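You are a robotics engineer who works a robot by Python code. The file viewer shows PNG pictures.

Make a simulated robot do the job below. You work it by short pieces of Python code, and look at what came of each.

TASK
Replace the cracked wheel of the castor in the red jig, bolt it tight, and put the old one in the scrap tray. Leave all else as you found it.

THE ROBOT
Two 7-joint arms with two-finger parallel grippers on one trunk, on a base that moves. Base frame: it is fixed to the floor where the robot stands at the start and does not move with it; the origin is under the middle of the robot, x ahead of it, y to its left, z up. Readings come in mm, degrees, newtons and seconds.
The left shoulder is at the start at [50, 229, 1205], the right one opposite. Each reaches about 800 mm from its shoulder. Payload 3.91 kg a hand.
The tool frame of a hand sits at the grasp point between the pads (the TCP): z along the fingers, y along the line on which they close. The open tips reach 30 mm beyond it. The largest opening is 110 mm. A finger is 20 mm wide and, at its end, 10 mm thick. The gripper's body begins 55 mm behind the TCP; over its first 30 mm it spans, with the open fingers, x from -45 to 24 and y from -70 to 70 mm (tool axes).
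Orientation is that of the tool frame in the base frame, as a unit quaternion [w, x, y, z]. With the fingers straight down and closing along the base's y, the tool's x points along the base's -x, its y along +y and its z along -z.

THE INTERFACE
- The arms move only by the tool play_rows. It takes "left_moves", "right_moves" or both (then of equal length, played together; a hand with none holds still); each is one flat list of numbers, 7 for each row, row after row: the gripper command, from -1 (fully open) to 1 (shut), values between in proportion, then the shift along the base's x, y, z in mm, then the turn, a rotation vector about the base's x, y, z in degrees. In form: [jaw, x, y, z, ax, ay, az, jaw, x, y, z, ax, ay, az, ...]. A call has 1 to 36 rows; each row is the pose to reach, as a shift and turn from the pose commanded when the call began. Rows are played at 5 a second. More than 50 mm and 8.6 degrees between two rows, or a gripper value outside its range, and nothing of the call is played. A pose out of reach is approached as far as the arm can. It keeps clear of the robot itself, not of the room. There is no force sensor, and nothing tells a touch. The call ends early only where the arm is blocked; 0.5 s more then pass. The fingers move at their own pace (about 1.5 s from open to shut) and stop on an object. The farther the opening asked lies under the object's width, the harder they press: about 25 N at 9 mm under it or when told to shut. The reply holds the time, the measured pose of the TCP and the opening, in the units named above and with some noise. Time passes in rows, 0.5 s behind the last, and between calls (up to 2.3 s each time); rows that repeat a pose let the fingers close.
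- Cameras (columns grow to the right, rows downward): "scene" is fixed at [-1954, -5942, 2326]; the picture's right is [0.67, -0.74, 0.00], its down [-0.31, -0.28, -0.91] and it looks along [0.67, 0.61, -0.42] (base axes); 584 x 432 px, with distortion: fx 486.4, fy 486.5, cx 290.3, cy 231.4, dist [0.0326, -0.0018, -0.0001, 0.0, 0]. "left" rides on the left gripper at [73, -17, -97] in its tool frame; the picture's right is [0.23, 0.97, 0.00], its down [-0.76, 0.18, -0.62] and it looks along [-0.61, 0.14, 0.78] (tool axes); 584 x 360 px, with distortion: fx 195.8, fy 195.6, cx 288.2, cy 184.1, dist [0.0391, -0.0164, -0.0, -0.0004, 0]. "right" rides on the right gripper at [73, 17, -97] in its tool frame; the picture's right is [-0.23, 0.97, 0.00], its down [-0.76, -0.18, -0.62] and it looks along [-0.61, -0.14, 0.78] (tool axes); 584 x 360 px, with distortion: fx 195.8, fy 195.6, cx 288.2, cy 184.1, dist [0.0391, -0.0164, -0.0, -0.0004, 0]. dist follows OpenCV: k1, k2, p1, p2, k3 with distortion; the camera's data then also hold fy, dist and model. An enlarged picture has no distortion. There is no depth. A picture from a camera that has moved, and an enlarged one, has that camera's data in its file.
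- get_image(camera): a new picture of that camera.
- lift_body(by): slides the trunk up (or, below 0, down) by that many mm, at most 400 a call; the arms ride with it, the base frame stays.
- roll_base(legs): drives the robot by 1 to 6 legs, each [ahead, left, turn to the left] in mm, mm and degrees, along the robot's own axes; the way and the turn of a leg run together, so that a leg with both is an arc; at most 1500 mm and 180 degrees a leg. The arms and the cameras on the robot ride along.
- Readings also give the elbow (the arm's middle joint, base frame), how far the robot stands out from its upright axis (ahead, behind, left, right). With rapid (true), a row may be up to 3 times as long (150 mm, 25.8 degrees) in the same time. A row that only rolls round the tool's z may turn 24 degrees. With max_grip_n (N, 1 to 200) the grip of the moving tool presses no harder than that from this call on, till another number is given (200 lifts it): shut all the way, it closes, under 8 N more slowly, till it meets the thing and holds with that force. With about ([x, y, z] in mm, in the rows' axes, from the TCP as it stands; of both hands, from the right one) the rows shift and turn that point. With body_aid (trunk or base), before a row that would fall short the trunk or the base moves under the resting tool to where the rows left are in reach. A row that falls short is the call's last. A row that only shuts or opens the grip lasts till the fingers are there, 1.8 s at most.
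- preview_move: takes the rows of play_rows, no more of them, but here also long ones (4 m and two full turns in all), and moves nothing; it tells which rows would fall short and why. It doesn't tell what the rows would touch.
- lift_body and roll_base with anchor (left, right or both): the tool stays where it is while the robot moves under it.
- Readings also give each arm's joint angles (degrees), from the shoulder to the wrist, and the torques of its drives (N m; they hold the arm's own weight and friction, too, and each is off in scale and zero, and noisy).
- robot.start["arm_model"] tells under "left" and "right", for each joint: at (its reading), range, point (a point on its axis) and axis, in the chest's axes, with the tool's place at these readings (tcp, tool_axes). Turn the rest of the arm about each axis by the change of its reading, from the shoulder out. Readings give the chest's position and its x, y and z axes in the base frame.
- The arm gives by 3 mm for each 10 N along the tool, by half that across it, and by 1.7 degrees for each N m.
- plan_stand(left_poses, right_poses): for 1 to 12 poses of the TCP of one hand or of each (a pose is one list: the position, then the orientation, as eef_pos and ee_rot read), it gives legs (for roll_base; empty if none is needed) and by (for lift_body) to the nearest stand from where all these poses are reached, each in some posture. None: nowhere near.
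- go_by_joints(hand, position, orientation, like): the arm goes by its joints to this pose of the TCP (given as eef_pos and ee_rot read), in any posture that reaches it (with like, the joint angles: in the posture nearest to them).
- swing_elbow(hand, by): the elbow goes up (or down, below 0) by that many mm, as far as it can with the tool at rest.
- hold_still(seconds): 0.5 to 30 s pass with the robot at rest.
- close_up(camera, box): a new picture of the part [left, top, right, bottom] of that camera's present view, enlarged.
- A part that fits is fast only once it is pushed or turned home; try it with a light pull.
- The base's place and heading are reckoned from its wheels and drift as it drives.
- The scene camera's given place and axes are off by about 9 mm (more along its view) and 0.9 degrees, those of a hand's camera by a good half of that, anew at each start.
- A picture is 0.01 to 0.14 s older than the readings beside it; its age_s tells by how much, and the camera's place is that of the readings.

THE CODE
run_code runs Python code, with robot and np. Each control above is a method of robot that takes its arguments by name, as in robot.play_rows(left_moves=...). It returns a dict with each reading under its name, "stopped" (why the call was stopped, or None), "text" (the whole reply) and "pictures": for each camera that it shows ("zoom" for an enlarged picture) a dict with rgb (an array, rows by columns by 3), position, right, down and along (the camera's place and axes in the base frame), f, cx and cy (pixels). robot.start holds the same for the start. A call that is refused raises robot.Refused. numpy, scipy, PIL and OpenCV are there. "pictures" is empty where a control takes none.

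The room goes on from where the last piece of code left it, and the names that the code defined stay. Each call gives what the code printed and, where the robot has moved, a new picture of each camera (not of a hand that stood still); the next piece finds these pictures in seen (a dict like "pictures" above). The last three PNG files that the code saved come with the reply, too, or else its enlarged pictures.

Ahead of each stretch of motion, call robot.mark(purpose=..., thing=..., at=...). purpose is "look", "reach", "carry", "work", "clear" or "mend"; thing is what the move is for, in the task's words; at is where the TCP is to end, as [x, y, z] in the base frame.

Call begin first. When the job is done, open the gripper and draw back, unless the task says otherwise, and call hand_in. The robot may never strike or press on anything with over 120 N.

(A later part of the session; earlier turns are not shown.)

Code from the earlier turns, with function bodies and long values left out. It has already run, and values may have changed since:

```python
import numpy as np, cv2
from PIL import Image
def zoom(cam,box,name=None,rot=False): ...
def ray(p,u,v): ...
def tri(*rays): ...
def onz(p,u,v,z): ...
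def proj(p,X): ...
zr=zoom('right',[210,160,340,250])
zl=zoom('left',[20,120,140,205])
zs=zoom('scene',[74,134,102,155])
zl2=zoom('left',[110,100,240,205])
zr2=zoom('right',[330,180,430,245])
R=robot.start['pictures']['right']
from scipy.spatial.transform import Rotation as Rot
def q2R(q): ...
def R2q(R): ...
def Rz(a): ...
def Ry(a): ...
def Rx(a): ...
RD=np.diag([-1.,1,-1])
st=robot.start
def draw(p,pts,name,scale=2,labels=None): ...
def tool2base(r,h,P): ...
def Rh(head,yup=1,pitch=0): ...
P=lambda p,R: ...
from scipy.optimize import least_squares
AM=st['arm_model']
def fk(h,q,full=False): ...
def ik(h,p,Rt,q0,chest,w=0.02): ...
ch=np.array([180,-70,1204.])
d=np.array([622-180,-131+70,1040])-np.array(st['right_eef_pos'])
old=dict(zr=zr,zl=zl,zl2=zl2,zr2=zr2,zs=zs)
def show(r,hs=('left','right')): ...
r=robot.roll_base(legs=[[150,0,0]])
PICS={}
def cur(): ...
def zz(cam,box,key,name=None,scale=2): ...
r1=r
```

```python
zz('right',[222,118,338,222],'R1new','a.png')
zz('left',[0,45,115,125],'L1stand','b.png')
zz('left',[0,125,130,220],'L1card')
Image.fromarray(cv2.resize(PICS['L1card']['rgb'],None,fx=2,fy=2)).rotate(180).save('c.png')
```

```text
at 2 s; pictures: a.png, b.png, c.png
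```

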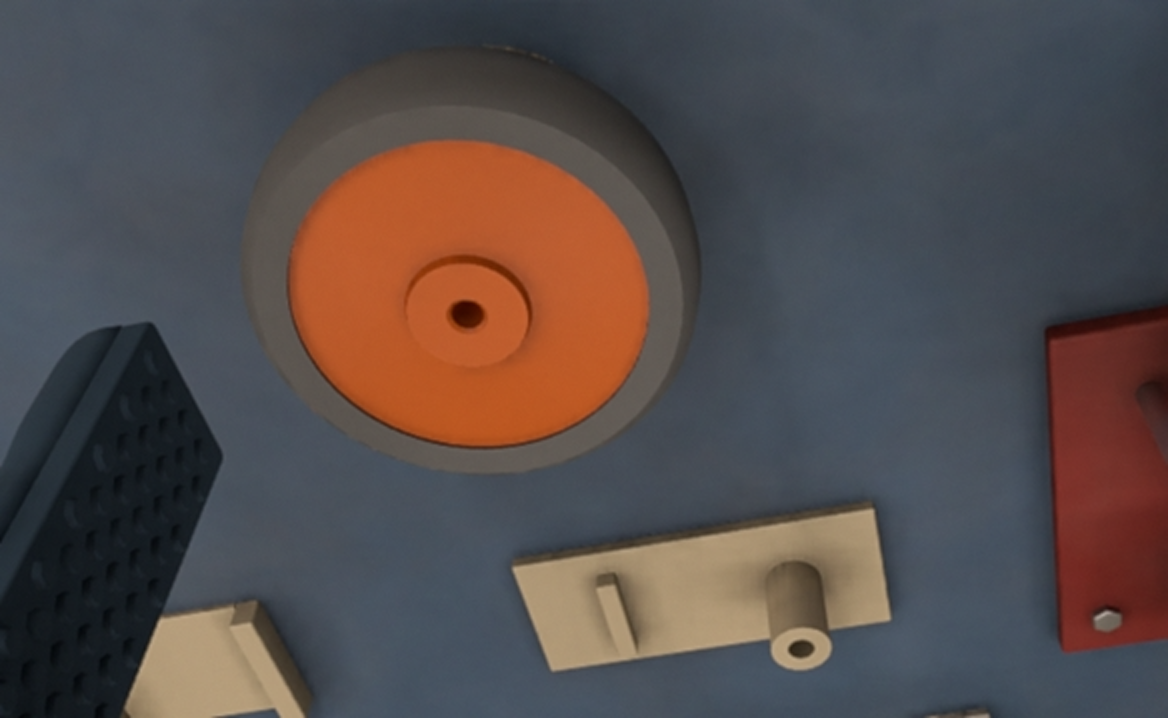

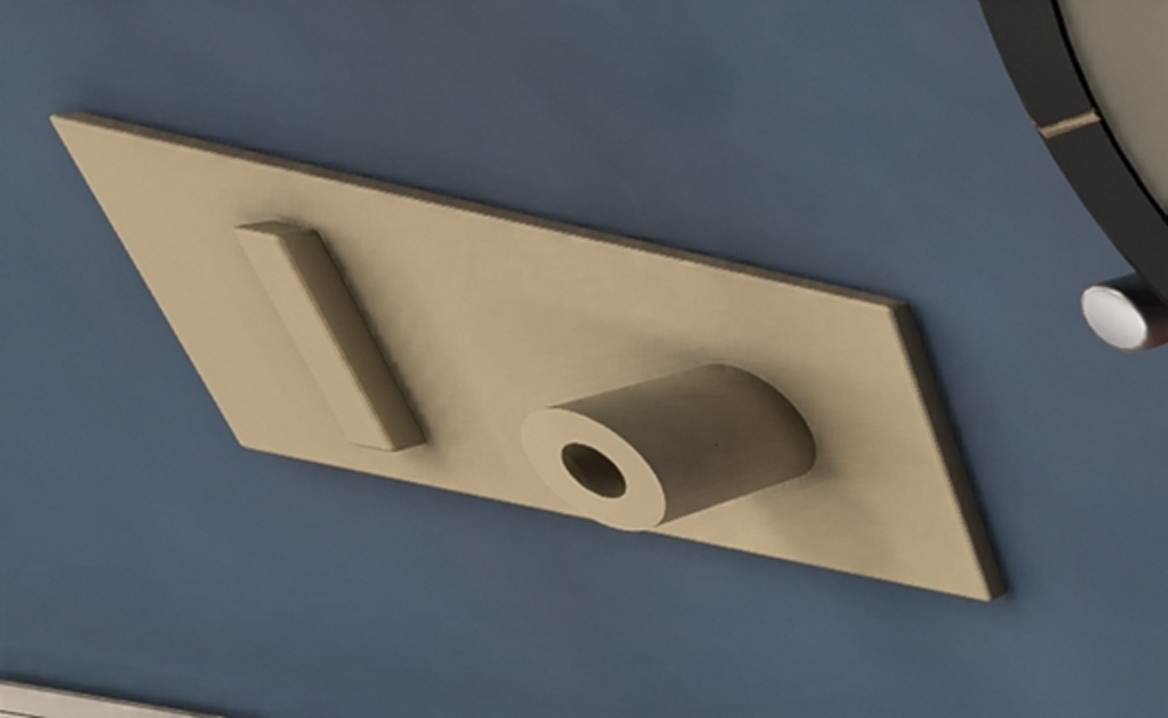

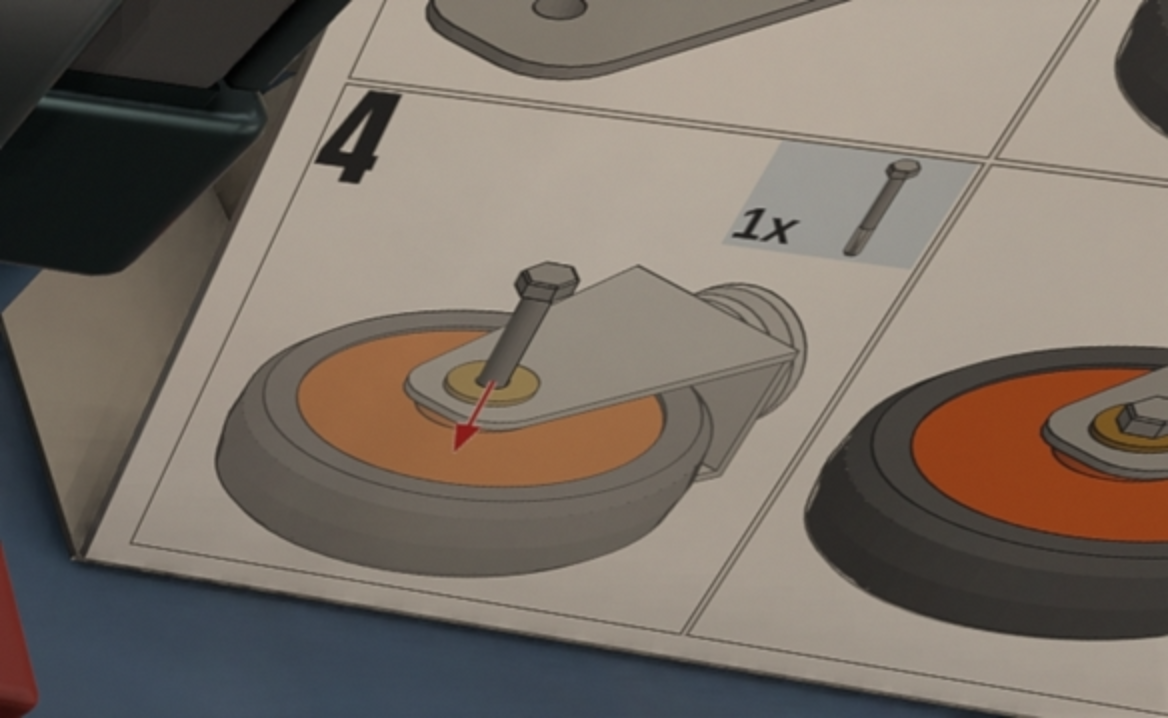

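```python
zz('left',[170,105,250,175],'L1fa','a.png')
zz('left',[275,50,450,210],'L1tray','b.png')
zz('left',[335,140,415,210],'L1fb','c.png')
```

```text
at 2 s; pictures: a.png, b.png, c.png
```

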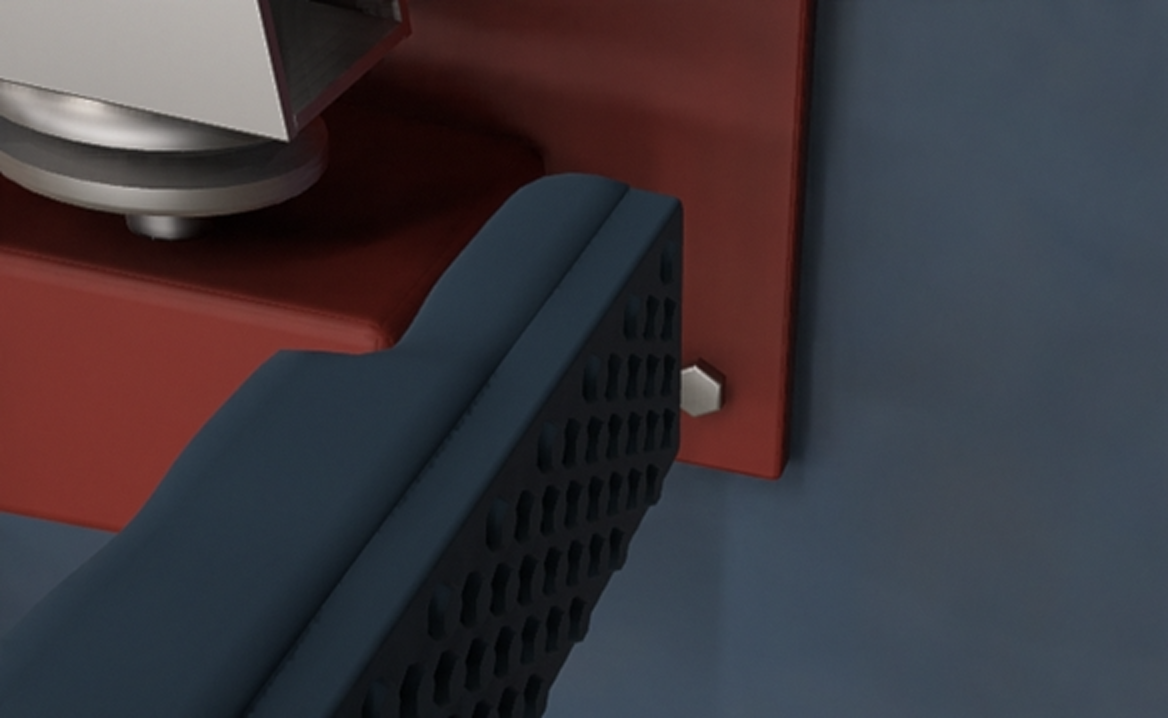

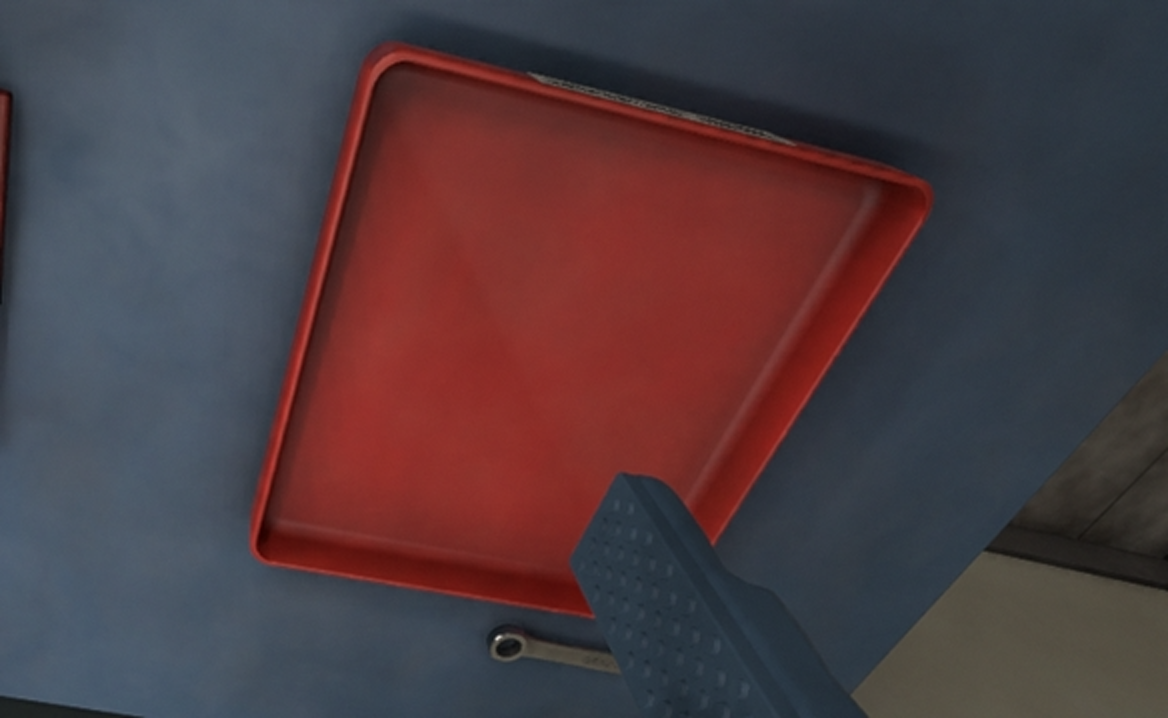

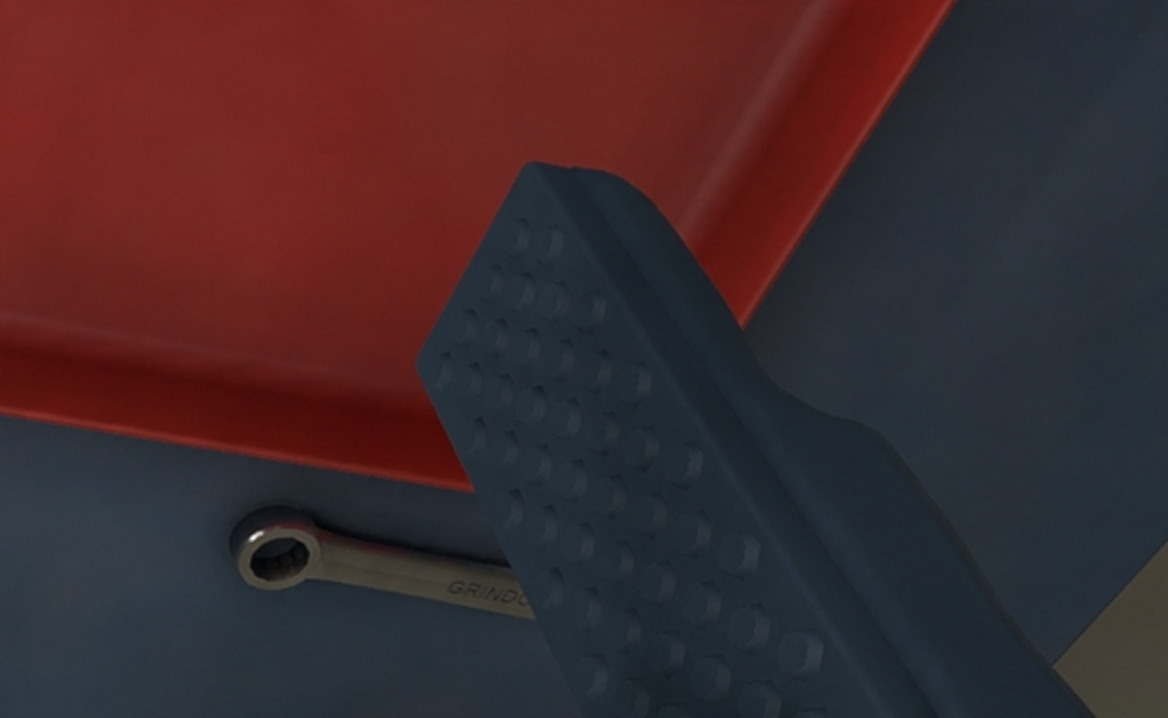

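```python
# nominal mounts in tool frame
MOUNT={}
for h in ('left','right'):
    s=1 if h=='right' else -1
    p=st['pictures'][h];Rt=q2R(st[h+'_ee_rot'])
    Rc=np.c_[p['right'],p['down'],p['along']]
    MOUNT[h]=(Rt.T@Rc,Rt.T@(p['position']-np.array(st[h+'_eef_pos'])))
    print(h,MOUNT[h][0].T.round(4),MOUNT[h][1].round(2))
for k in ('zr','zr2'): PICS[k]=dict(old[k],cam='right')
for k in ('zl','zl2'): PICS[k]=dict(old[k],cam='left')
OBS=[]  # (pic key, point name, u, v)
def add(key,scale=2,**pts):
    for n,(U,V) in pts.items():
        OBS[:]=[o for o in OBS if not(o[0]==key and o[1]==n)]
        OBS.append((key,n,(U+.5)/scale-.5,(V+.5)/scale-.5))
add('L1jig',pinR=(365,349),pinL=(730,434),tube=(88,430),hNL=(248,346),hFL=(299,498),jNL=(892,319),jFL=(870,678),fkR=(452,486),fkL=(652,528),bolt=(490,233),blkR=(460,570))
add('L1bolt',bolt=(540,373),pinR=(197,680))
add('L1stand',hNR=(52,117),hNL=(893,306),hFL=(990,600),hFR=(242,445),tube=(594,470),pinR=(1114,317))
add('R1jig',pinR=(443,461),tube=(46,568),hNL=(115,435),hFL=(131,541),fkR=(525,545),jNR=(280,275),jFR=(295,570),jbR=(336,541),blkR=(480,600))
add('R1new',hub=(466,315),hNR=(513,568),hNL=(873,507),hFL=(890,619),hFR=(553,670),tube=(801,649),jNR=(1048,338),jFR=(1064,651),jbR=(1107,621))
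add('L1fa',jbL=(700,391),jFL=(779,478),fkL=(290,140))
add('zr',1,hub=(324,232),hNL=(504,274),hNR=(325,296))
add('zl',1,hNR=(131,84),hNL=(450,142),hFL=(482,233),hFR=(189,186),tube=(338,216),pinR=(555,207))
add('zl2',1,pinR=(180,236),jNL=(478,167),jFL=(466,346),jbL=(442,329))
add('zr2',1,jNR=(129,165))
TIP=[('R1new',1,-1,152,322),('R1new',-1,-1,222,457),('R1jig',1,1,433,58),('R1jig',-1,1,428,222),
     ('L1fa',1,-1,681,200),('L1fa',-1,-1,679,450),('L1fb',1,1,530,161),('L1fb',-1,1,416,364)]
TIP=[(k,sx,sy,55.,(U+.5)/2-.5,(V+.5)/2-.5) for k,sx,sy,U,V in TIP]
OLDK={'zr','zr2','zl','zl2'}
def camR(p):
    U,_,Vt=np.linalg.svd(np.c_[p['right'],p['down'],p['along']]);return U@Vt
def posekey(p): return (p['cam'],)+tuple(np.round(p['position'],1))+tuple(np.round(p['along'],3))
CAL={'left':np.zeros(6),'right':np.zeros(6)};PT={};POSE={}
def corr(p,c,dp=None):
    Rc=camR(p);t=np.array(p['position'],float)+Rc@c[:3];Rc=Rc@Rot.from_rotvec(np.radians(c[3:])).as_matrix()
    if dp is not None:
        t=t+dp[:3];Rc=Rot.from_rotvec(np.radians(dp[3:])).as_matrix()@Rc
    return Rc,t
def pj(p,Rc,t,X):
    c=Rc.T@(X-t);return np.array([p['cx']+p['f']*c[0]/c[2],p['cy']+p['f']*c[1]/c[2]])
def BA(verbose=True,sp=0.35,sr=0.08):
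    names=sorted({o[1] for o in OBS if len({posekey(PICS[q[0]]) for q in OBS if q[1]==o[1]})>1})
    pk=sorted({posekey(PICS[o[0]]) for o in OBS})
    X0=[PT[n] if n in PT else tri(*[ray(PICS[o[0]],o[2],o[3]) for o in OBS if o[1]==n])[0] for n in names]
    ob=[(PICS[k],k,names.index(n),pk.index(posekey(PICS[k])),np.array([u,v]),n) for k,n,u,v in OBS if n in names]
    x0=np.r_[CAL['left'],CAL['right'],9,0,0,0,0,np.zeros(6*len(pk)),np.ravel(X0)]
    def f(x,det=False):
        c={'left':x[:6],'right':x[6:12]};w=x[12];dz=x[13];dr=x[14:17];D=x[17:17+6*len(pk)].reshape(-1,6);X=x[17+6*len(pk):].reshape(-1,3)
        res=[];cache={};info=[]
        for p,k,i,j,uv,n in ob:
            if j not in cache: cache[j]=corr(p,c[p['cam']],D[j])
            Rc,t=cache[j];Xi=X[i]
            if k in OLDK: Xi=Rz(dr[2])@Xi+[dr[0],dr[1],0]
            e=(pj(p,Rc,t,Xi)-uv);res.append(e/(0.6+p['f']/1500));info.append((k,n,e.round(1)))
        for k,sx,sy,hw,u,v in TIP:
            p=PICS[k];h=p['cam'];Rm,tm=MOUNT[h]
            t=tm+Rm@c[h][:3];Rc=Rm@Rot.from_rotvec(np.radians(c[h][3:])).as_matrix()
            e=pj(p,Rc,t,np.array([sx*w,sy*hw,30+dz]))-[u,v];res.append(e/(p['f']/400));info.append((k,'tip',e.round(1)))
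        if det: return info
        pr=np.r_[x[:3]/4,x[3:6]/.5,x[6:9]/4,x[9:12]/.5,(w-9)/1.5,dz/.7,dr[:2]/3,dr[2]/.3,(D/np.array([sp]*3+[sr]*3)).ravel()]
        return np.r_[np.ravel(res),pr]
    s=least_squares(f,x0,loss='soft_l1',f_scale=2.);x=s.x
    CAL['left']=x[:6];CAL['right']=x[6:12]
    for j,k in enumerate(pk): POSE[k]=x[17+6*j:23+6*j]
    cov=np.linalg.inv(s.jac.T@s.jac);sd=np.sqrt(np.diag(cov))
    for i,n in enumerate(names): PT[n]=x[17+6*len(pk)+3*i:][:3]
    if verbose:
        print('cost',round(s.cost,1),'L',x[:6].round(2),'R',x[6:12].round(2),'w,dz,drift',x[12:17].round(2))
        for i,n in enumerate(names): print(n,PT[n].round(1),sd[17+6*len(pk)+3*i:][:3].round(1))
        print([(k,n,list(map(float,e))) for k,n,e in f(x,True) if np.abs(e).max()>1.6])
BA()
def cp(key):
    p=PICS[key] if isinstance(key,str) else key
    Rc,t=corr(p,CAL[p['cam']],POSE.get(posekey(p)))
    return dict(p,position=t,right=Rc[:,0],down=Rc[:,1],along=Rc[:,2])
def Z(key,U,V,z,scale=2): return onz(cp(key),(U+.5)/scale-.5,(V+.5)/scale-.5,z)
def RAY(key,U,V,scale=2): return ray(cp(key),(U+.5)/scale-.5,(V+.5)/scale-.5)
```

```text
left [[ 0.2272  0.9739  0.0014]
 [-0.7609  0.1784 -0.6239]
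 [-0.6079  0.1407  0.7815]] [ 73.04 -17.65 -98.6 ]
right [[-0.228   0.9736  0.002 ]
 [-0.7621 -0.1773 -0.6226]
 [-0.6059 -0.1435  0.7825]] [ 72.71  17.09 -95.71]
cost 11.9 L [-4.96  0.88  0.61 -0.5   0.07  0.36] R [-2.29 -2.95  1.02  0.14 -0.16 -0.56] w,dz,drift [ 9.57 -0.07 -0.1   1.4  -0.08]
blkR [ 732.6 -166.9  934.6] [2.4 1.9 3.1]
fkR [ 698.6 -157.4  942.7] [2.  1.7 2.9]
hFL [ 762.7 -279.2  852.9] [3.3 2.6 4.3]
hFR [ 761.7 -418.1  854.5] [3.9 3.7 5. ]
hNL [ 703.6 -278.8  852.2] [2.7 2.4 4. ]
hNR [ 703.1 -419.1  852.7] [3.3 3.4 4.7]
hub [ 542.8 -378.6  932. ] [2.5 2.3 4.2]
jFL [794.7 -44.2 854.5] [3.5 1.9 4.9]
jNL [641.6 -44.5 844.9] [2.1 1.6 4.2]
jNR [ 650.9 -209.9  838.1] [4.1 2.2 6. ]
jbL [774.9 -59.9 860. ] [3.2 1.9 4.7]
pinR [ 666.6 -180.5  931.1] [1.8 1.7 2.7]
tube [ 732.7 -314.   889.6] [2.9 2.5 3.8]
[('zl', 'hFL', [-2.0, -0.2]), ('zl2', 'jbL', [1.7, 0.0])]
at 2 s; pictures: none, as the robot has not moved
```

```python
for k,p in PICS.items(): print(k,p['position'],p['along'],p['right'])
for i in range(3):
    g=robot.get_image(camera='right');p=g['pictures']['right'];print(p['position'],p['along'],g['taken'],g['text'])
for k in ('left','right'): print(seen[k]['position'])
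```

```text
L1jig [ 557.1   34.4 1228.5] [ 0.6064  0.1423 -0.7823] [-0.2304  0.9731 -0.0015]
L1bolt [ 557.1   34.4 1228.5] [ 0.6064  0.1423 -0.7823] [-0.2304  0.9731 -0.0015]
R1jig [ 366.1 -285.9 1240.2] [ 0.6068 -0.1421 -0.7821] [ 2.268e-01  9.739e-01 -9.000e-04]
R1new [ 366.1 -285.9 1240.2] [ 0.6068 -0.1421 -0.7821] [ 2.268e-01  9.739e-01 -9.000e-04]
L1stand [ 557.1   34.4 1228.5] [ 0.6064  0.1423 -0.7823] [-0.2304  0.9731 -0.0015]
L1card [ 557.1   34.4 1228.5] [ 0.6064  0.1423 -0.7823] [-0.2304  0.9731 -0.0015]
L1fa [ 557.1   34.4 1228.5] [ 0.6064  0.1423 -0.7823] [-0.2304  0.9731 -0.0015]
L1tray [ 557.1   34.4 1228.5] [ 0.6064  0.1423 -0.7823] [-0.2304  0.9731 -0.0015]
L1fb [ 557.1   34.4 1228.5] [ 0.6064  0.1423 -0.7823] [-0.2304  0.9731 -0.0015]
zr [ 212.7 -286.2 1240.7] [ 0.6075 -0.1419 -0.7816] [2.280e-01 9.736e-01 4.000e-04]
zr2 [ 212.7 -286.2 1240.7] [ 0.6075 -0.1419 -0.7816] [2.280e-01 9.736e-01 4.000e-04]
zl [ 404.8   33.9 1228.1] [ 0.6076  0.1419 -0.7815] [-0.2291  0.9734 -0.0014]
zl2 [ 404.8   33.9 1228.1] [ 0.6076  0.1419 -0.7815] [-0.2291  0.9734 -0.0014]
[ 366.1 -285.9 1240.2] [ 0.6068 -0.1421 -0.7821]  taken
[ 366.1 -285.9 1240.2] [ 0.6068 -0.1421 -0.7821]  taken
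[ 366.1 -285.9 1240.2] [ 0.6068 -0.1421 -0.7821]  taken
[ 557.1   34.4 1228.5]
[ 366.1 -285.9 1240.2]
at 2 s; pictures: none, as the robot has not moved
```

```python
def orth(M):
    U,_,Vt=np.linalg.svd(M);return U@Vt
MOUNT['right']=(orth(np.array([[-0.2276,0.9737,0],[-0.7615,-0.1779,-0.6233],[-0.6069,-0.1419,0.782]]).T),np.array([73.,17,-97]))
MOUNT['left']=(orth(np.array([[0.2276,0.9737,0],[-0.7615,0.1779,-0.6233],[-0.6069,0.1419,0.782]]).T),np.array([73.,-17,-97]))
OBS[:]=[o for o in OBS if o[1] not in('jNR','jNL')]
BA(sp=0.6,sr=0.08)
def toolcam(p,h):
    Rm,tm=MOUNT[h];c=CAL[h];t=tm+Rm@c[:3];Rc=Rm@Rot.from_rotvec(np.radians(c[3:])).as_matrix()
    return dict(p,position=t,right=Rc[:,0],down=Rc[:,1],along=Rc[:,2])
def onplane(o_d,ax,val):
    o,d=o_d;return (o+d*(val-o[ax])/d[ax]).round(1)
tc=toolcam(R,'right')
for uv in [(135,252),(467,215),(98,319),(524,284),(105,325),(515,293),(80,358),(570,358),(500,228),(483,207)]:
    print(uv,'x=24',onplane(ray(tc,*uv),0,24),'z=-55',onplane(ray(tc,*uv),2,-55),'x=12',onplane(ray(tc,*uv),0,12))
for z in (945,950,955):
    V=np.array([Z('L1bolt',*uv,z) for uv in [(462,314),(527,287),(598,345),(617,433),(557,461),(479,400)]]);c=V.mean(0)
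    print(z,c.round(1),np.linalg.norm(V-c,axis=1).round(1),np.degrees(np.arctan2((V-c)[:,1],(V-c)[:,0])).round(0))
print('fork',[Z('L1jig',*uv,PT['fkR'][2]) for uv in [(452,486),(652,528),(420,185),(450,140),(530,162),(582,215)]])
print('pins',Z('L1jig',365,349,PT['pinR'][2]),Z('L1jig',730,434,PT['pinR'][2]))
zz('scene',[45,100,105,165],'S1','a.png')
```

```text
cost 12.9 L [-6.06  1.9  -0.62 -0.46  0.14  0.4 ] R [-2.58 -4.13  2.06 -0.06 -0.12 -0.49] w,dz,drift [ 9.58 -0.07  0.07  1.61 -0.1 ]
blkR [ 732.7 -167.6  935.4] [2.5 1.9 3.3]
fkR [ 698.7 -158.2  943.4] [2.1 1.8 3. ]
hFL [ 762.7 -279.6  853.9] [3.5 2.7 4.5]
hFR [ 761.5 -418.1  855.6] [4.1 3.8 5.2]
hNL [ 703.5 -279.1  853.3] [2.9 2.5 4.2]
hNR [ 702.9 -418.9  853.9] [3.5 3.5 5. ]
hub [ 543.1 -378.6  932. ] [2.6 2.3 4.3]
jFL [794.7 -44.6 855.5] [3.6 2.  5. ]
jbL [774.9 -60.3 861.1] [3.4 2.  4.8]
pinR [ 666.7 -181.2  932. ] [1.9 1.7 2.9]
tube [ 732.6 -314.3  890.6] [3.1 2.6 4. ]
[('zl', 'hFL', [-2.1, -0.1])]
(135, 252) x=24 [ 24.  -55.2 -51.1] z=-55 [ 28.8 -48.8 -55. ] x=12 [ 12.  -71.6 -41.4]
(467, 215) x=24 [ 24.   54.1 -54.3] z=-55 [ 24.9  53.4 -55. ] x=12 [ 12.   63.2 -45.4]
(98, 319) x=24 [ 24.  -52.  -72.8] z=-55 [ -21.7 -111.3  -55. ] x=12 [ 12.  -67.6 -68.1]
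(524, 284) x=24 [ 24.   52.9 -73.2] z=-55 [-23.8  88.2 -55. ] x=12 [ 12.   61.8 -68.6]
(105, 325) x=24 [ 24.  -48.2 -74.4] z=-55 [ -30.5 -115.   -55. ] x=12 [ 12.  -62.9 -70.2]
(515, 293) x=24 [ 24.   50.1 -74.7] z=-55 [-32.1  88.4 -55. ] x=12 [ 12.   58.3 -70.5]
(80, 358) x=24 [ 24.  -49.8 -81.5] z=-55 [ -96.9 -202.   -55. ] x=12 [ 12.  -64.9 -78.9]
(570, 358) x=24 [ 24.   51.2 -86.1] z=-55 [-212.3  217.6  -55. ] x=12 [ 12.   59.6 -84.5]
(500, 228) x=24 [ 24.   58.3 -59.6] z=-55 [ 16.9  64.3 -55. ] x=12 [ 12.   68.4 -51.8]
(483, 207) x=24 [ 24.   59.4 -52.3] z=-55 [ 27.4  56.4 -55. ] x=12 [ 12.   69.7 -42.9]
945 [ 624.3 -130.7  945. ] [7.4 7.4 7.2 7.4 7.5 7.4] [-119.  178.  123.   61.    1.  -60.]
950 [ 623.2 -127.9  950. ] [7.2 7.3 7.1 7.3 7.4 7.3] [-119.  178.  122.   61.    1.  -60.]
955 [ 622.  -125.1  955. ] [7.  7.1 7.  7.1 7.3 7.2] [-119.  178.  122.   61.    1.  -60.]
fork [array([ 698.9, -158.2,  943.4]), array([698.8, -98.5, 943.4]), array([ 617.3, -147.7,  943.4]), array([ 605.5, -137.8,  943.4]), array([ 605.7, -119. ,  943.4]), array([ 614.7, -107.7,  943.4])]
pins [ 666.7 -181.2  932. ] [667.2 -76.4 932. ]
at 2 s; pictures: a.png
```

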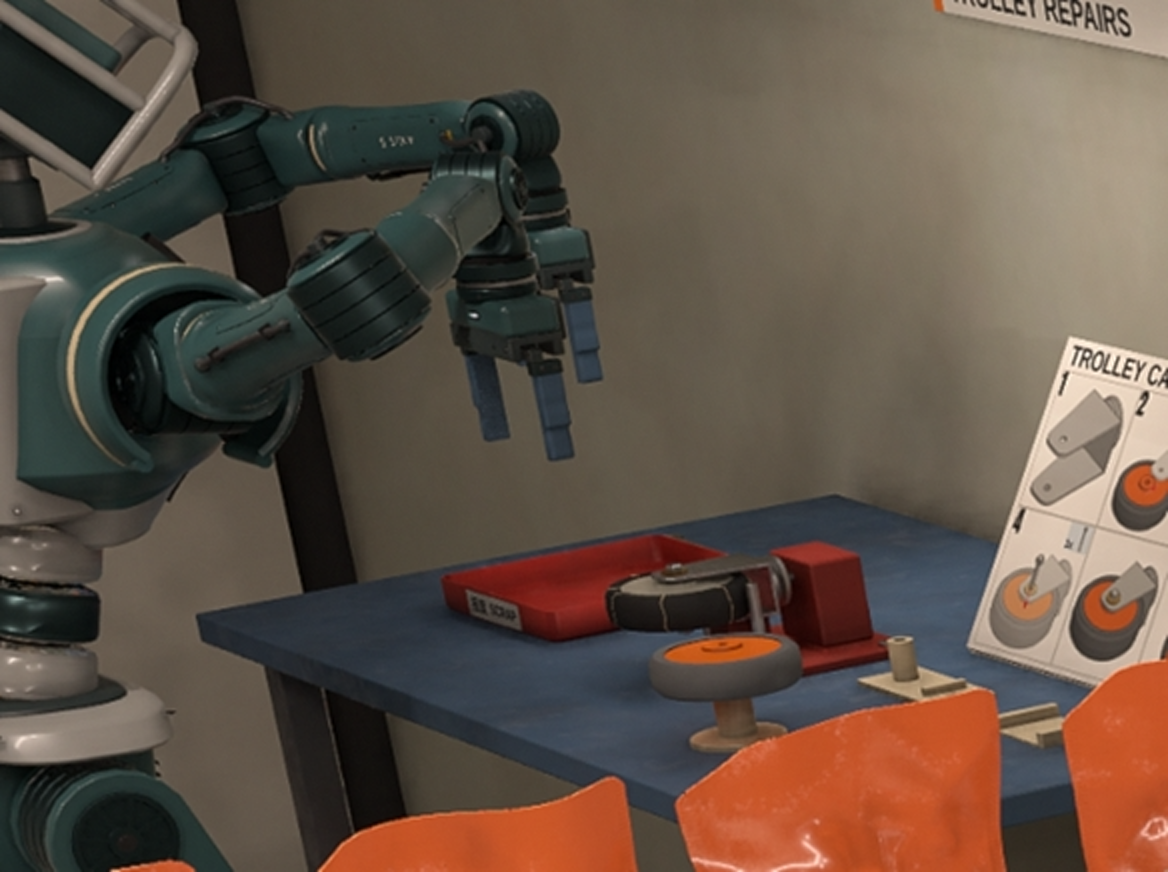

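```python
CH=np.array([152.9,-0.3,1204.7])
def ik2(h,p,Rt,q0,elz=None):
    rg=np.array(AM[h]['range']);q0=np.array(q0,float)
    def f(q):
        T,RR,pts=fk(h,q,True)
        return np.r_[T+CH-p,Rot.from_matrix(RR@Rt.T).as_rotvec()*300,0.002*(q-q0),0 if elz is None else 0.05*(pts[3][2]+CH[2]-elz)]
    s=least_squares(f,np.clip(q0,rg[:,0]+3,rg[:,1]-3),bounds=(rg[:,0]+1,rg[:,1]-1))
    T,RR,pts=fk(h,s.x,True)
    return s.x.round(0),round(float(np.linalg.norm(s.fun[:6])),1),(pts[3]+CH).round(0)
for elz in (1120,1170,1220):
  for z in (975,1030,1060):
    print(elz,z,*ik2('right',np.array([623,-128,z]),Rz(120)@RD,[75,25,-63,95,-102,110,130],elz))
for elz in (950,1000,1060):
  for p in ([476,-43,985],[571,-98,919],[490,-80,919]):
    print('L',elz,p,*ik2('left',np.array(p),Rh(-30,1),[10,40,-60,110,-60,-50,-10],elz))
def jpath(h,q0,q1,n=9):
    for s in np.linspace(0,1,n):
        q=np.array(q0)*(1-s)+np.array(q1)*s;T,RR,pts=fk(h,q,True)
        print(round(s,2),'tcp',(T+CH).round(0),'z',RR[:,2].round(2),'wr',(pts[5]+CH).round(0),'el',(pts[3]+CH).round(0))
qL=ik2('left',np.array([476,-43,985]),Rh(-30,1),[10,40,-60,110,-60,-50,-10],1040)[0]
jpath('left',r1['left_joint angles'],qL)
qR=ik2('right',np.array([623,-128,1030]),Rz(120)@RD,[75,25,-63,95,-102,110,130],1190)[0]
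jpath('right',r1['right_joint angles'],qR);print(qL,qR)
```

```text
1120 975 [  71.   32.  -71.   97. -105.  100.  121.] 0.0 [ 462. -378. 1120.]
1120 1030 [  70.   29.  -61.   97. -105.  110.  121.] 0.0 [ 469. -366. 1120.]
1120 1060 [  73.   28.  -59.   97. -103.  114.  122.] 0.0 [ 475. -362. 1132.]
1170 975 [ 82.  34. -87.  97. -96.  89. 123.] 0.0 [ 469. -386. 1170.]
1170 1030 [ 82.  33. -76.  97. -96. 100. 123.] 0.0 [ 471. -383. 1170.]
1170 1060 [ 81.  32. -70.  97. -96. 106. 123.] 0.0 [ 474. -377. 1170.]
1220 975 [  94.   33. -103.   97.  -88.   79.  123.] 0.0 [ 473. -383. 1220.]
1220 1030 [ 93.  34. -92.  97. -87.  90. 123.] 0.0 [ 470. -387. 1220.]
1220 1060 [ 93.  34. -86.  97. -87.  96. 123.] 0.0 [ 471. -386. 1220.]
L 950 [476, -43, 985] [ 27.  27. -91. 128. -58. -66. -11.] 0.0 [333. 350. 950.]
L 950 [571, -98, 919] [ 33.  16. -87. 101. -58. -55.   3.] 0.0 [368. 294. 950.]
L 950 [490, -80, 919] [ 32.  19. -99. 111. -62. -68.   3.] 0.0 [360. 312. 950.]
L 1000 [476, -43, 985] [  47.   24. -109.  128.  -53.  -82.   -0.] 0.0 [ 411.  335. 1000.]
L 1000 [571, -98, 919] [  49.   14. -105.  101.  -51.  -68.   14.] 0.0 [ 429.  286. 1000.]
L 1000 [490, -80, 919] [  50.   14. -117.  111.  -53.  -84.   13.] 0.0 [ 430.  285. 1000.]
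L 1060 [476, -43, 985] [  64.   16. -124.  128.  -45.  -95.   12.] 0.0 [ 469.  297. 1060.]
L 1060 [571, -98, 919] [  64.    8. -122.  101.  -40.  -80.   26.] 0.0 [ 477.  253. 1060.]
L 1060 [490, -80, 919] [  65.    3. -132.  111.  -40.  -97.   26.] 0.0 [ 478.  233. 1060.]
0.0 tcp [ 631.   51. 1130.] z [ 0. -0. -1.] wr [ 631.   51. 1320.] el [ 491.  314. 1283.]
0.12 tcp [ 611.  -22. 1072.] z [-0.04 -0.32 -0.95] wr [ 618.   38. 1252.] el [ 498.  314. 1252.]
0.25 tcp [ 577.  -86. 1037.] z [-0.09 -0.61 -0.79] wr [ 595.   30. 1187.] el [ 501.  314. 1220.]
0.38 tcp [ 542. -133. 1024.] z [-0.1  -0.83 -0.55] wr [ 561.   25. 1129.] el [ 501.  313. 1188.]
0.5 tcp [ 515. -159. 1026.] z [-0.02 -0.96 -0.28] wr [ 519.   23. 1078.] el [ 498.  313. 1156.]
0.62 tcp [ 500. -162. 1030.] z [ 0.15 -0.99 -0.04] wr [ 471.   26. 1038.] el [ 491.  313. 1125.]
0.75 tcp [ 495. -141. 1026.] z [ 0.4  -0.91  0.09] wr [ 419.   32. 1008.] el [ 481.  313. 1094.]
0.88 tcp [ 491. -100. 1009.] z [ 0.66 -0.74  0.1 ] wr [365.  41. 990.] el [ 468.  313. 1065.]
1.0 tcp [477. -42. 982.] z [ 0.87 -0.49 -0.  ] wr [312.  52. 983.] el [ 451.  313. 1038.]
0.0 tcp [ 438. -304. 1143.] z [-0. -0. -1.] wr [ 439. -304. 1333.] el [ 234. -522. 1303.]
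0.12 tcp [ 457. -329. 1130.] z [ 0.03  0.14 -0.99] wr [ 451. -354. 1318.] el [ 219. -535. 1256.]
0.25 tcp [ 477. -337. 1107.] z [ 0.05  0.26 -0.96] wr [ 469. -387. 1290.] el [ 223. -539. 1206.]
0.38 tcp [ 503. -326. 1081.] z [ 0.03  0.36 -0.93] wr [ 496. -395. 1258.] el [ 247. -534. 1162.]
0.5 tcp [ 531. -296. 1057.] z [-0.    0.42 -0.91] wr [ 532. -376. 1229.] el [ 287. -519. 1130.]
0.62 tcp [ 559. -252. 1040.] z [-0.05  0.42 -0.9 ] wr [ 569. -332. 1212.] el [ 336. -496. 1116.]
0.75 tcp [ 582. -203. 1031.] z [-0.09  0.35 -0.93] wr [ 600. -270. 1208.] el [ 388. -465. 1122.]
0.88 tcp [ 603. -159. 1027.] z [-0.08  0.21 -0.97] wr [ 619. -199. 1212.] el [ 435. -428. 1147.]
1.0 tcp [ 624. -129. 1030.] z [-0.01  0.01 -1.  ] wr [ 625. -130. 1220.] el [ 471. -386. 1189.]
[  58.   19. -119.  128.  -48.  -91.    8.] [ 86.  34. -82.  97. -92.  96. 123.]
at 2 s; pictures: none, as the robot has not moved
```

```python
for elz,p,hd in [(940,[476,-43,985],-30),(915,[476,-43,985],-30),(940,[480,0,985],-42)]:
    qL,e,el=ik2('left',np.array(p),Rh(hd,1),[10,40,-60,110,-60,-50,-10],elz);print(qL,e,el)
    jpath('left',r1['left_joint angles'],qL,7)
def rv(Ra,Rb): return Rot.from_matrix(Rb@Ra.T).as_rotvec(degrees=True)
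d=np.array([476,-43,985])-np.array(r1['left_eef_pos'])
for yup in (1,-1):
    print(robot.preview_move(left_moves=[0,*d,*rv(RD,Rh(-30,yup))])['text'])
```

```text
[ 22.  27. -86. 128. -59. -62. -14.] 0.0 [312. 349. 940.]
0.0 tcp [ 631.   51. 1130.] z [ 0. -0. -1.] wr [ 631.   51. 1320.] el [ 491.  314. 1283.]
0.17 tcp [ 594.  -37. 1047.] z [-0.12 -0.42 -0.9 ] wr [ 616.   44. 1218.] el [ 500.  321. 1212.]
0.33 tcp [ 541. -107. 1014.] z [-0.19 -0.77 -0.61] wr [ 577.   39. 1129.] el [ 491.  327. 1141.]
0.5 tcp [ 501. -146. 1017.] z [-0.1  -0.97 -0.22] wr [ 520.   38. 1059.] el [ 465.  333. 1075.]
0.67 tcp [ 488. -146. 1029.] z [ 0.18 -0.98  0.09] wr [ 452.   40. 1012.] el [ 425.  339. 1018.]
0.83 tcp [ 489. -108. 1020.] z [ 0.57 -0.81  0.18] wr [381.  45. 986.] el [372. 346. 972.]
1.0 tcp [478. -41. 981.] z [ 0.87 -0.5  -0.01] wr [313.  54. 982.] el [311. 352. 941.]
[  6.  24. -71. 128. -61. -49. -23.] 0.0 [238. 335. 915.]
0.0 tcp [ 631.   51. 1130.] z [ 0. -0. -1.] wr [ 631.   51. 1320.] el [ 491.  314. 1283.]
0.17 tcp [ 584.  -40. 1043.] z [-0.16 -0.42 -0.89] wr [ 615.   40. 1212.] el [ 500.  318. 1199.]
0.33 tcp [ 524. -113. 1012.] z [-0.26 -0.77 -0.58] wr [ 573.   34. 1122.] el [ 486.  322. 1116.]
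0.5 tcp [ 484. -152. 1022.] z [-0.16 -0.97 -0.17] wr [ 514.   33. 1054.] el [ 448.  326. 1041.]
0.67 tcp [ 475. -150. 1037.] z [ 0.15 -0.98  0.15] wr [ 447.   36. 1009.] el [391. 330. 979.]
0.83 tcp [ 485. -109. 1028.] z [ 0.56 -0.8   0.22] wr [378.  43. 986.] el [320. 334. 937.]
1.0 tcp [480. -40. 983.] z [ 0.87 -0.49 -0.  ] wr [314.  54. 983.] el [240. 337. 916.]
[ -3.  35. -55. 134. -45. -25. -30.] 0.0 [203. 391. 940.]
0.0 tcp [ 631.   51. 1130.] z [ 0. -0. -1.] wr [ 631.   51. 1320.] el [ 491.  314. 1283.]
0.17 tcp [ 573.  -27. 1049.] z [-0.23 -0.42 -0.88] wr [ 616.   53. 1216.] el [ 497.  328. 1192.]
0.33 tcp [ 511.  -84. 1025.] z [-0.36 -0.75 -0.55] wr [ 578.   60. 1130.] el [ 475.  341. 1105.]
0.5 tcp [ 475. -109. 1036.] z [-0.27 -0.95 -0.15] wr [ 525.   72. 1064.] el [ 428.  354. 1031.]
0.67 tcp [ 471. -100. 1045.] z [ 0.04 -0.99  0.14] wr [ 464.   88. 1018.] el [361. 367. 976.]
0.83 tcp [ 480.  -61. 1029.] z [ 0.43 -0.88  0.2 ] wr [399. 107. 992.] el [283. 380. 945.]
1.0 tcp [475.  -0. 984.] z [ 0.74 -0.67 -0.  ] wr [335. 128. 985.] el [201. 393. 941.]
left hand would fall short: row 1 (row 1: joint 2, 5 at its end (1 is at the shoulder); short by 26.0 mm and 15.0 degrees; another posture of the arm reaches the last pose; with body_aid the robot looks for a place from which the rows are in reach)
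left hand would fall short: row 1 (row 1: joint 5 at its end (1 is at the shoulder); short by 80.0 mm and 36.0 degrees; the last pose is in reach with the trunk moved by -350.0 mm; with body_aid the robot looks for a place from which the rows are in reach)
at 2 s; pictures: scene
```

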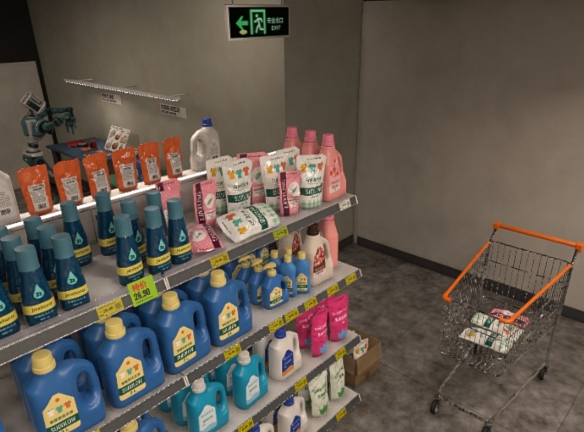

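```python
def gpts(h,w=110):
    s=1 if h=='right' else -1
    P=[[x,sy*(w/2+t),z] for x in(-10,10) for sy in(-1,1) for t,z in((0,30),(10,30),(15,0),(17,-55))]
    P+=[[x,y,z] for x in(-45,24) for y in(-max(56,w/2+17),0,max(56,w/2+17)) for z in(-55,-85)]
    P+=[[x,y,z] for x in(-45,30) for y in(-58,58) for z in(-110,)]
    P+=[[73+a,17*s+b,-97+c] for a in(-20,20) for b in(-22,22) for c in(-20,15)]
    return np.array(P,float)
def boxd(P,lo,hi):
    d=np.maximum(np.maximum(np.array(lo)-P,P-np.array(hi)),0);return np.linalg.norm(d,axis=1).min()
def cyld(P,c,rad,z0,z1):
    dr=np.maximum(np.linalg.norm(P[:,:2]-c,axis=1)-rad,0);dz=np.maximum(np.maximum(z0-P[:,2],P[:,2]-z1),0);return np.hypot(dr,dz).min()
def clear(P):
    D=dict(table=boxd(P,[420,-705,820],[1020,457,850]),wheel=cyld(P,[623,-128],63,902,936),fork=boxd(P,[605,-160,890],[790,-96,950]),
      jig=boxd(P,[630,-215,850],[795,-40,862]),new=cyld(P,[543,-379],63,850,935),tray=boxd(P,[570,78,850],[795,305,880]),stand=cyld(P,[733,-314],12,850,920),card=boxd(P,[830,-560,850],[950,-250,1180]))
    return {k:round(float(v)) for k,v in D.items() if v<70}
def jcheck(h,q0,q1,w=110,n=13):
    for s in np.linspace(0,1,n):
        q=np.array(q0)*(1-s)+np.array(q1)*s;T,RR,pts=fk(h,q,True)
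        print(round(s,2),(T+CH).round(0),clear(T+CH+gpts(h,w)@RR.T))
LW=np.array([478,-28,985.]);LWR=Rh(-33,1)
qL=ik2('left',LW,LWR,[10,40,-60,110,-60,-50,-10],945)[0];print(qL)
jcheck('left',r1['left_joint angles'],qL)
jcheck('right',r1['right_joint angles'],qR)
```

```text
[ 19.  31. -81. 131. -58. -55. -14.]
0.0 [ 631.   51. 1130.] {}
0.08 [ 615.    9. 1083.] {}
0.17 [ 591.  -32. 1048.] {}
0.25 [ 564.  -68. 1026.] {'wheel': 66}
0.33 [ 537.  -99. 1016.] {}
0.42 [ 514. -121. 1015.] {}
0.5 [ 498. -134. 1021.] {'fork': 61}
0.58 [ 488. -138. 1028.] {'wheel': 50, 'fork': 59}
0.67 [ 485. -132. 1033.] {'wheel': 52}
0.75 [ 486. -117. 1034.] {'wheel': 55}
0.83 [ 487.  -94. 1027.] {'wheel': 47, 'fork': 69}
0.92 [ 487.  -63. 1012.] {'wheel': 49}
1.0 [480. -28. 991.] {'table': 68}
0.0 [ 438. -304. 1143.] {}
0.08 [ 450. -322. 1136.] {}
0.17 [ 463. -334. 1123.] {}
0.25 [ 477. -337. 1107.] {}
0.33 [ 494. -332. 1090.] {}
0.42 [ 512. -318. 1072.] {}
0.5 [ 531. -296. 1057.] {}
0.58 [ 550. -267. 1045.] {'new': 56}
0.67 [ 567. -235. 1036.] {'new': 59}
0.75 [ 582. -203. 1031.] {'fork': 70}
0.83 [ 596. -172. 1028.] {'wheel': 62, 'fork': 58}
0.92 [ 609. -147. 1027.] {'wheel': 58, 'fork': 49}
1.0 [ 624. -129. 1030.] {'wheel': 64, 'fork': 49}
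at 2 s; pictures: none, as the robot has not moved
```

```python
robot.mark(purpose='reach',thing='cracked wheel',at=LW.tolist())
r=robot.go_by_joints(hand='left',position=LW.tolist(),orientation=R2q(LWR),like=[float(a) for a in qL]);show(r)
if not r['stopped']:
    robot.mark(purpose='reach',thing='bolt',at=[623,-128,1030])
    r=robot.go_by_joints(hand='right',position=[623,-128,1030],orientation=R2q(Rz(120)@RD),like=[float(a) for a in qR]);show(r)
print(r['chest position'])
```

```text
t 5.9 stopped None
left [478.3, -27.2, 984.3] [0.623, 0.621, 0.336, 0.336] w 109.8 q [43.8, 30.1, -105.2, 130.3, -55.3, -72.7, 0.2] tq [8.42, -1.06, 2.94, 4.08, -1.1, -0.02, 0.02] el [389.5, 367.3, 999.3]
right [437.9, -303.1, 1144.2] [0.001, 0.0, 1.0, 0.001] w 110.1 q [-8.0, 107.3, 31.5, 133.3, -61.8, 94.0, -129.6] tq [5.32, 8.25, 4.42, -2.99, 0.17, 0.17, 0.0] el [233.6, -523.4, 1301.5]
t 11.6 stopped None
left [478.8, -27.4, 984.5] [0.624, 0.621, 0.335, 0.337] w 109.8 q [43.7, 30.1, -105.1, 130.2, -55.3, -72.5, 0.1] tq [8.12, -0.34, 3.04, 4.4, -1.06, 0.07, 0.0] el [388.5, 371.1, 1003.1]
right [623.9, -128.0, 1029.0] [0.0, 0.867, -0.499, 0.0] w 110.1 q [85.1, 33.9, -81.0, 97.3, -93.2, 96.8, 123.0] tq [13.03, -0.09, 6.16, 0.31, 0.07, 0.04, -0.01] el [470.2, -384.6, 1185.0]
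[153.0, -0.6, 1205.4]
at 12 s; pictures: scene, right, left
```

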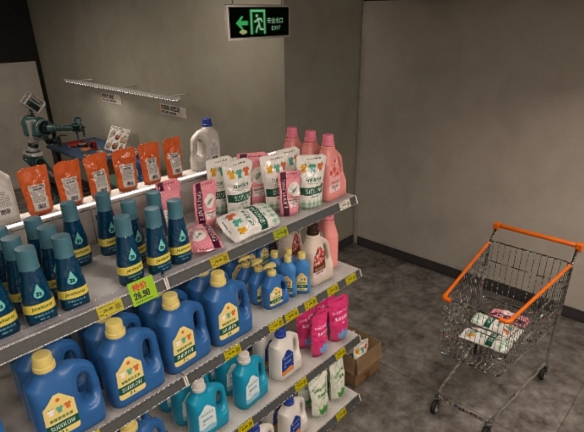

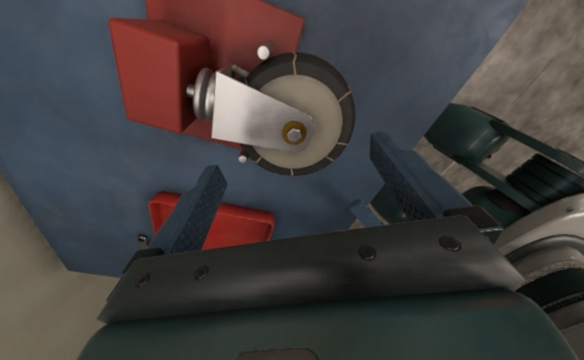

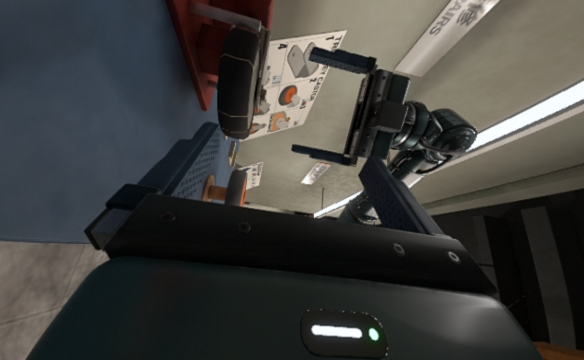

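```python
r2=r
zz('right',[190,35,365,185],'R2jig','a.png')
zz('right',[270,112,320,152],'R2bolt','b.png')
zz('left',[180,0,350,165],'L2jig','c.png')
```

```text
at 12 s; pictures: a.png, b.png, c.png
```

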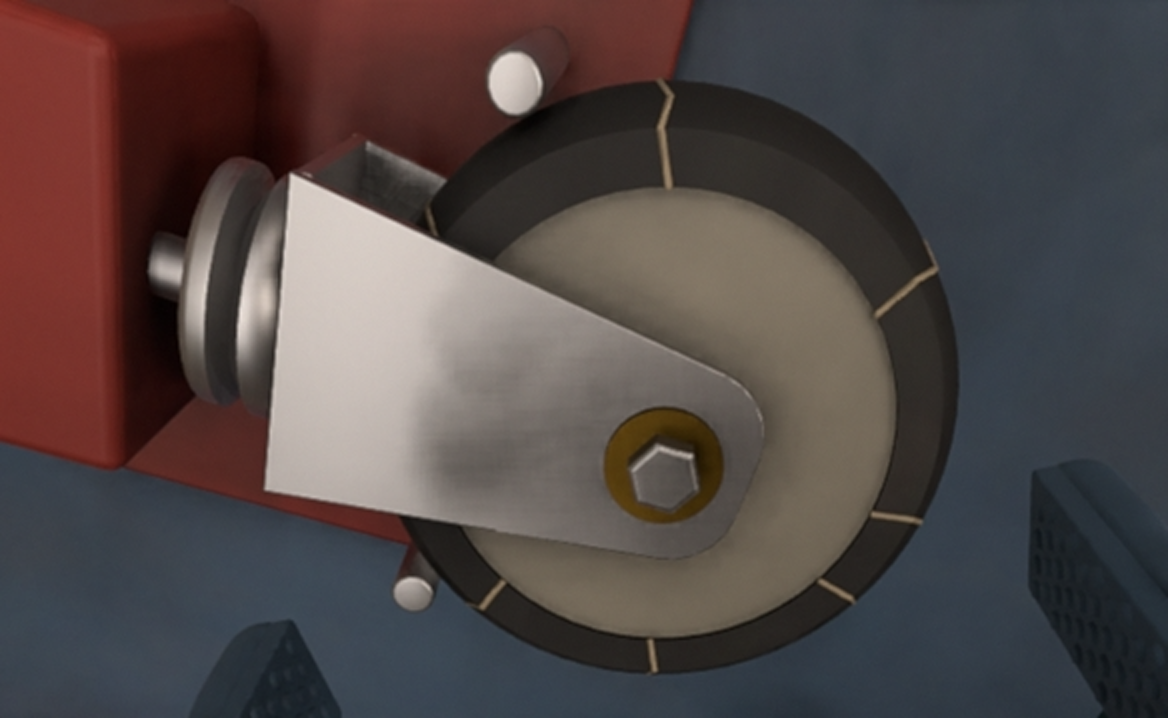

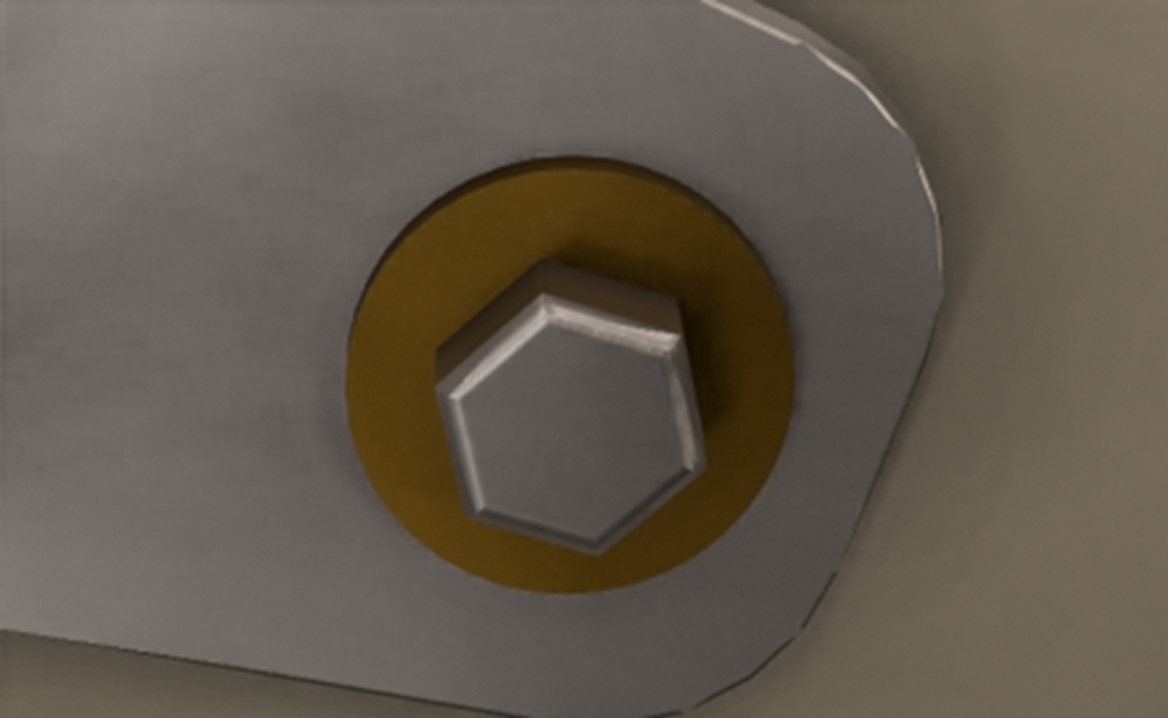

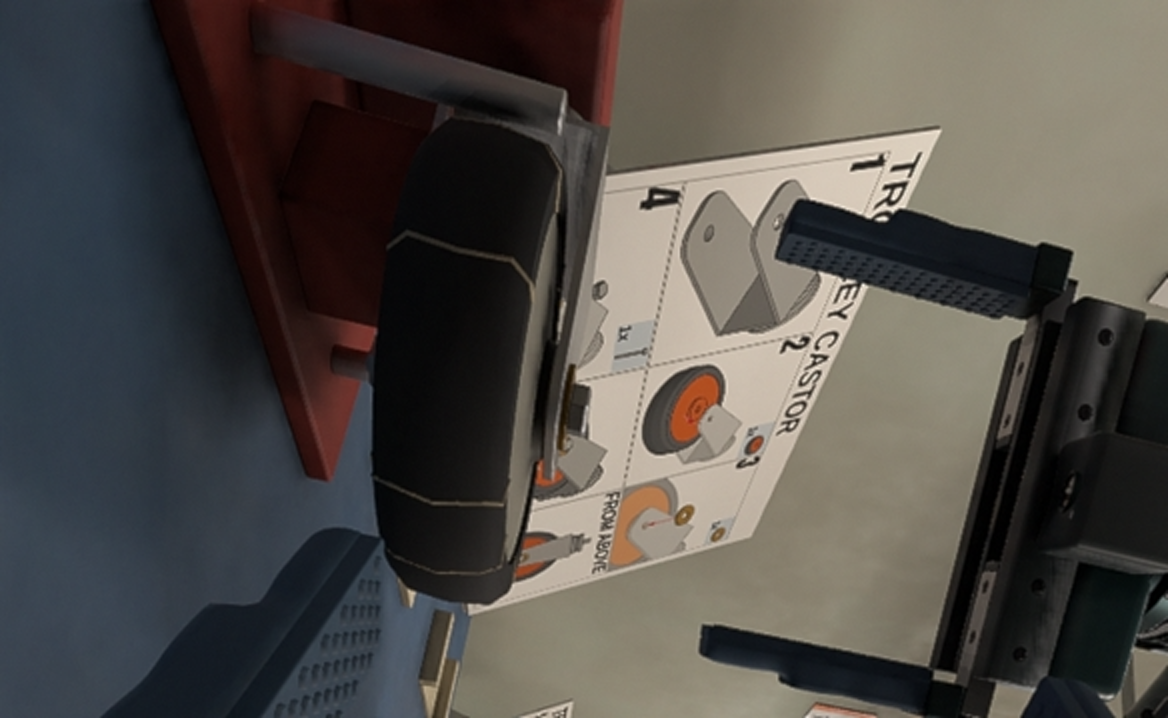

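```python
zz('left',[235,62,295,122],'L2bolt','a.png')
zz('left',[280,35,380,170],'L2fing','b.png')
zz('left',[195,140,275,215],'L2new','c.png')
```

```text
at 12 s; pictures: a.png, b.png, c.png
```

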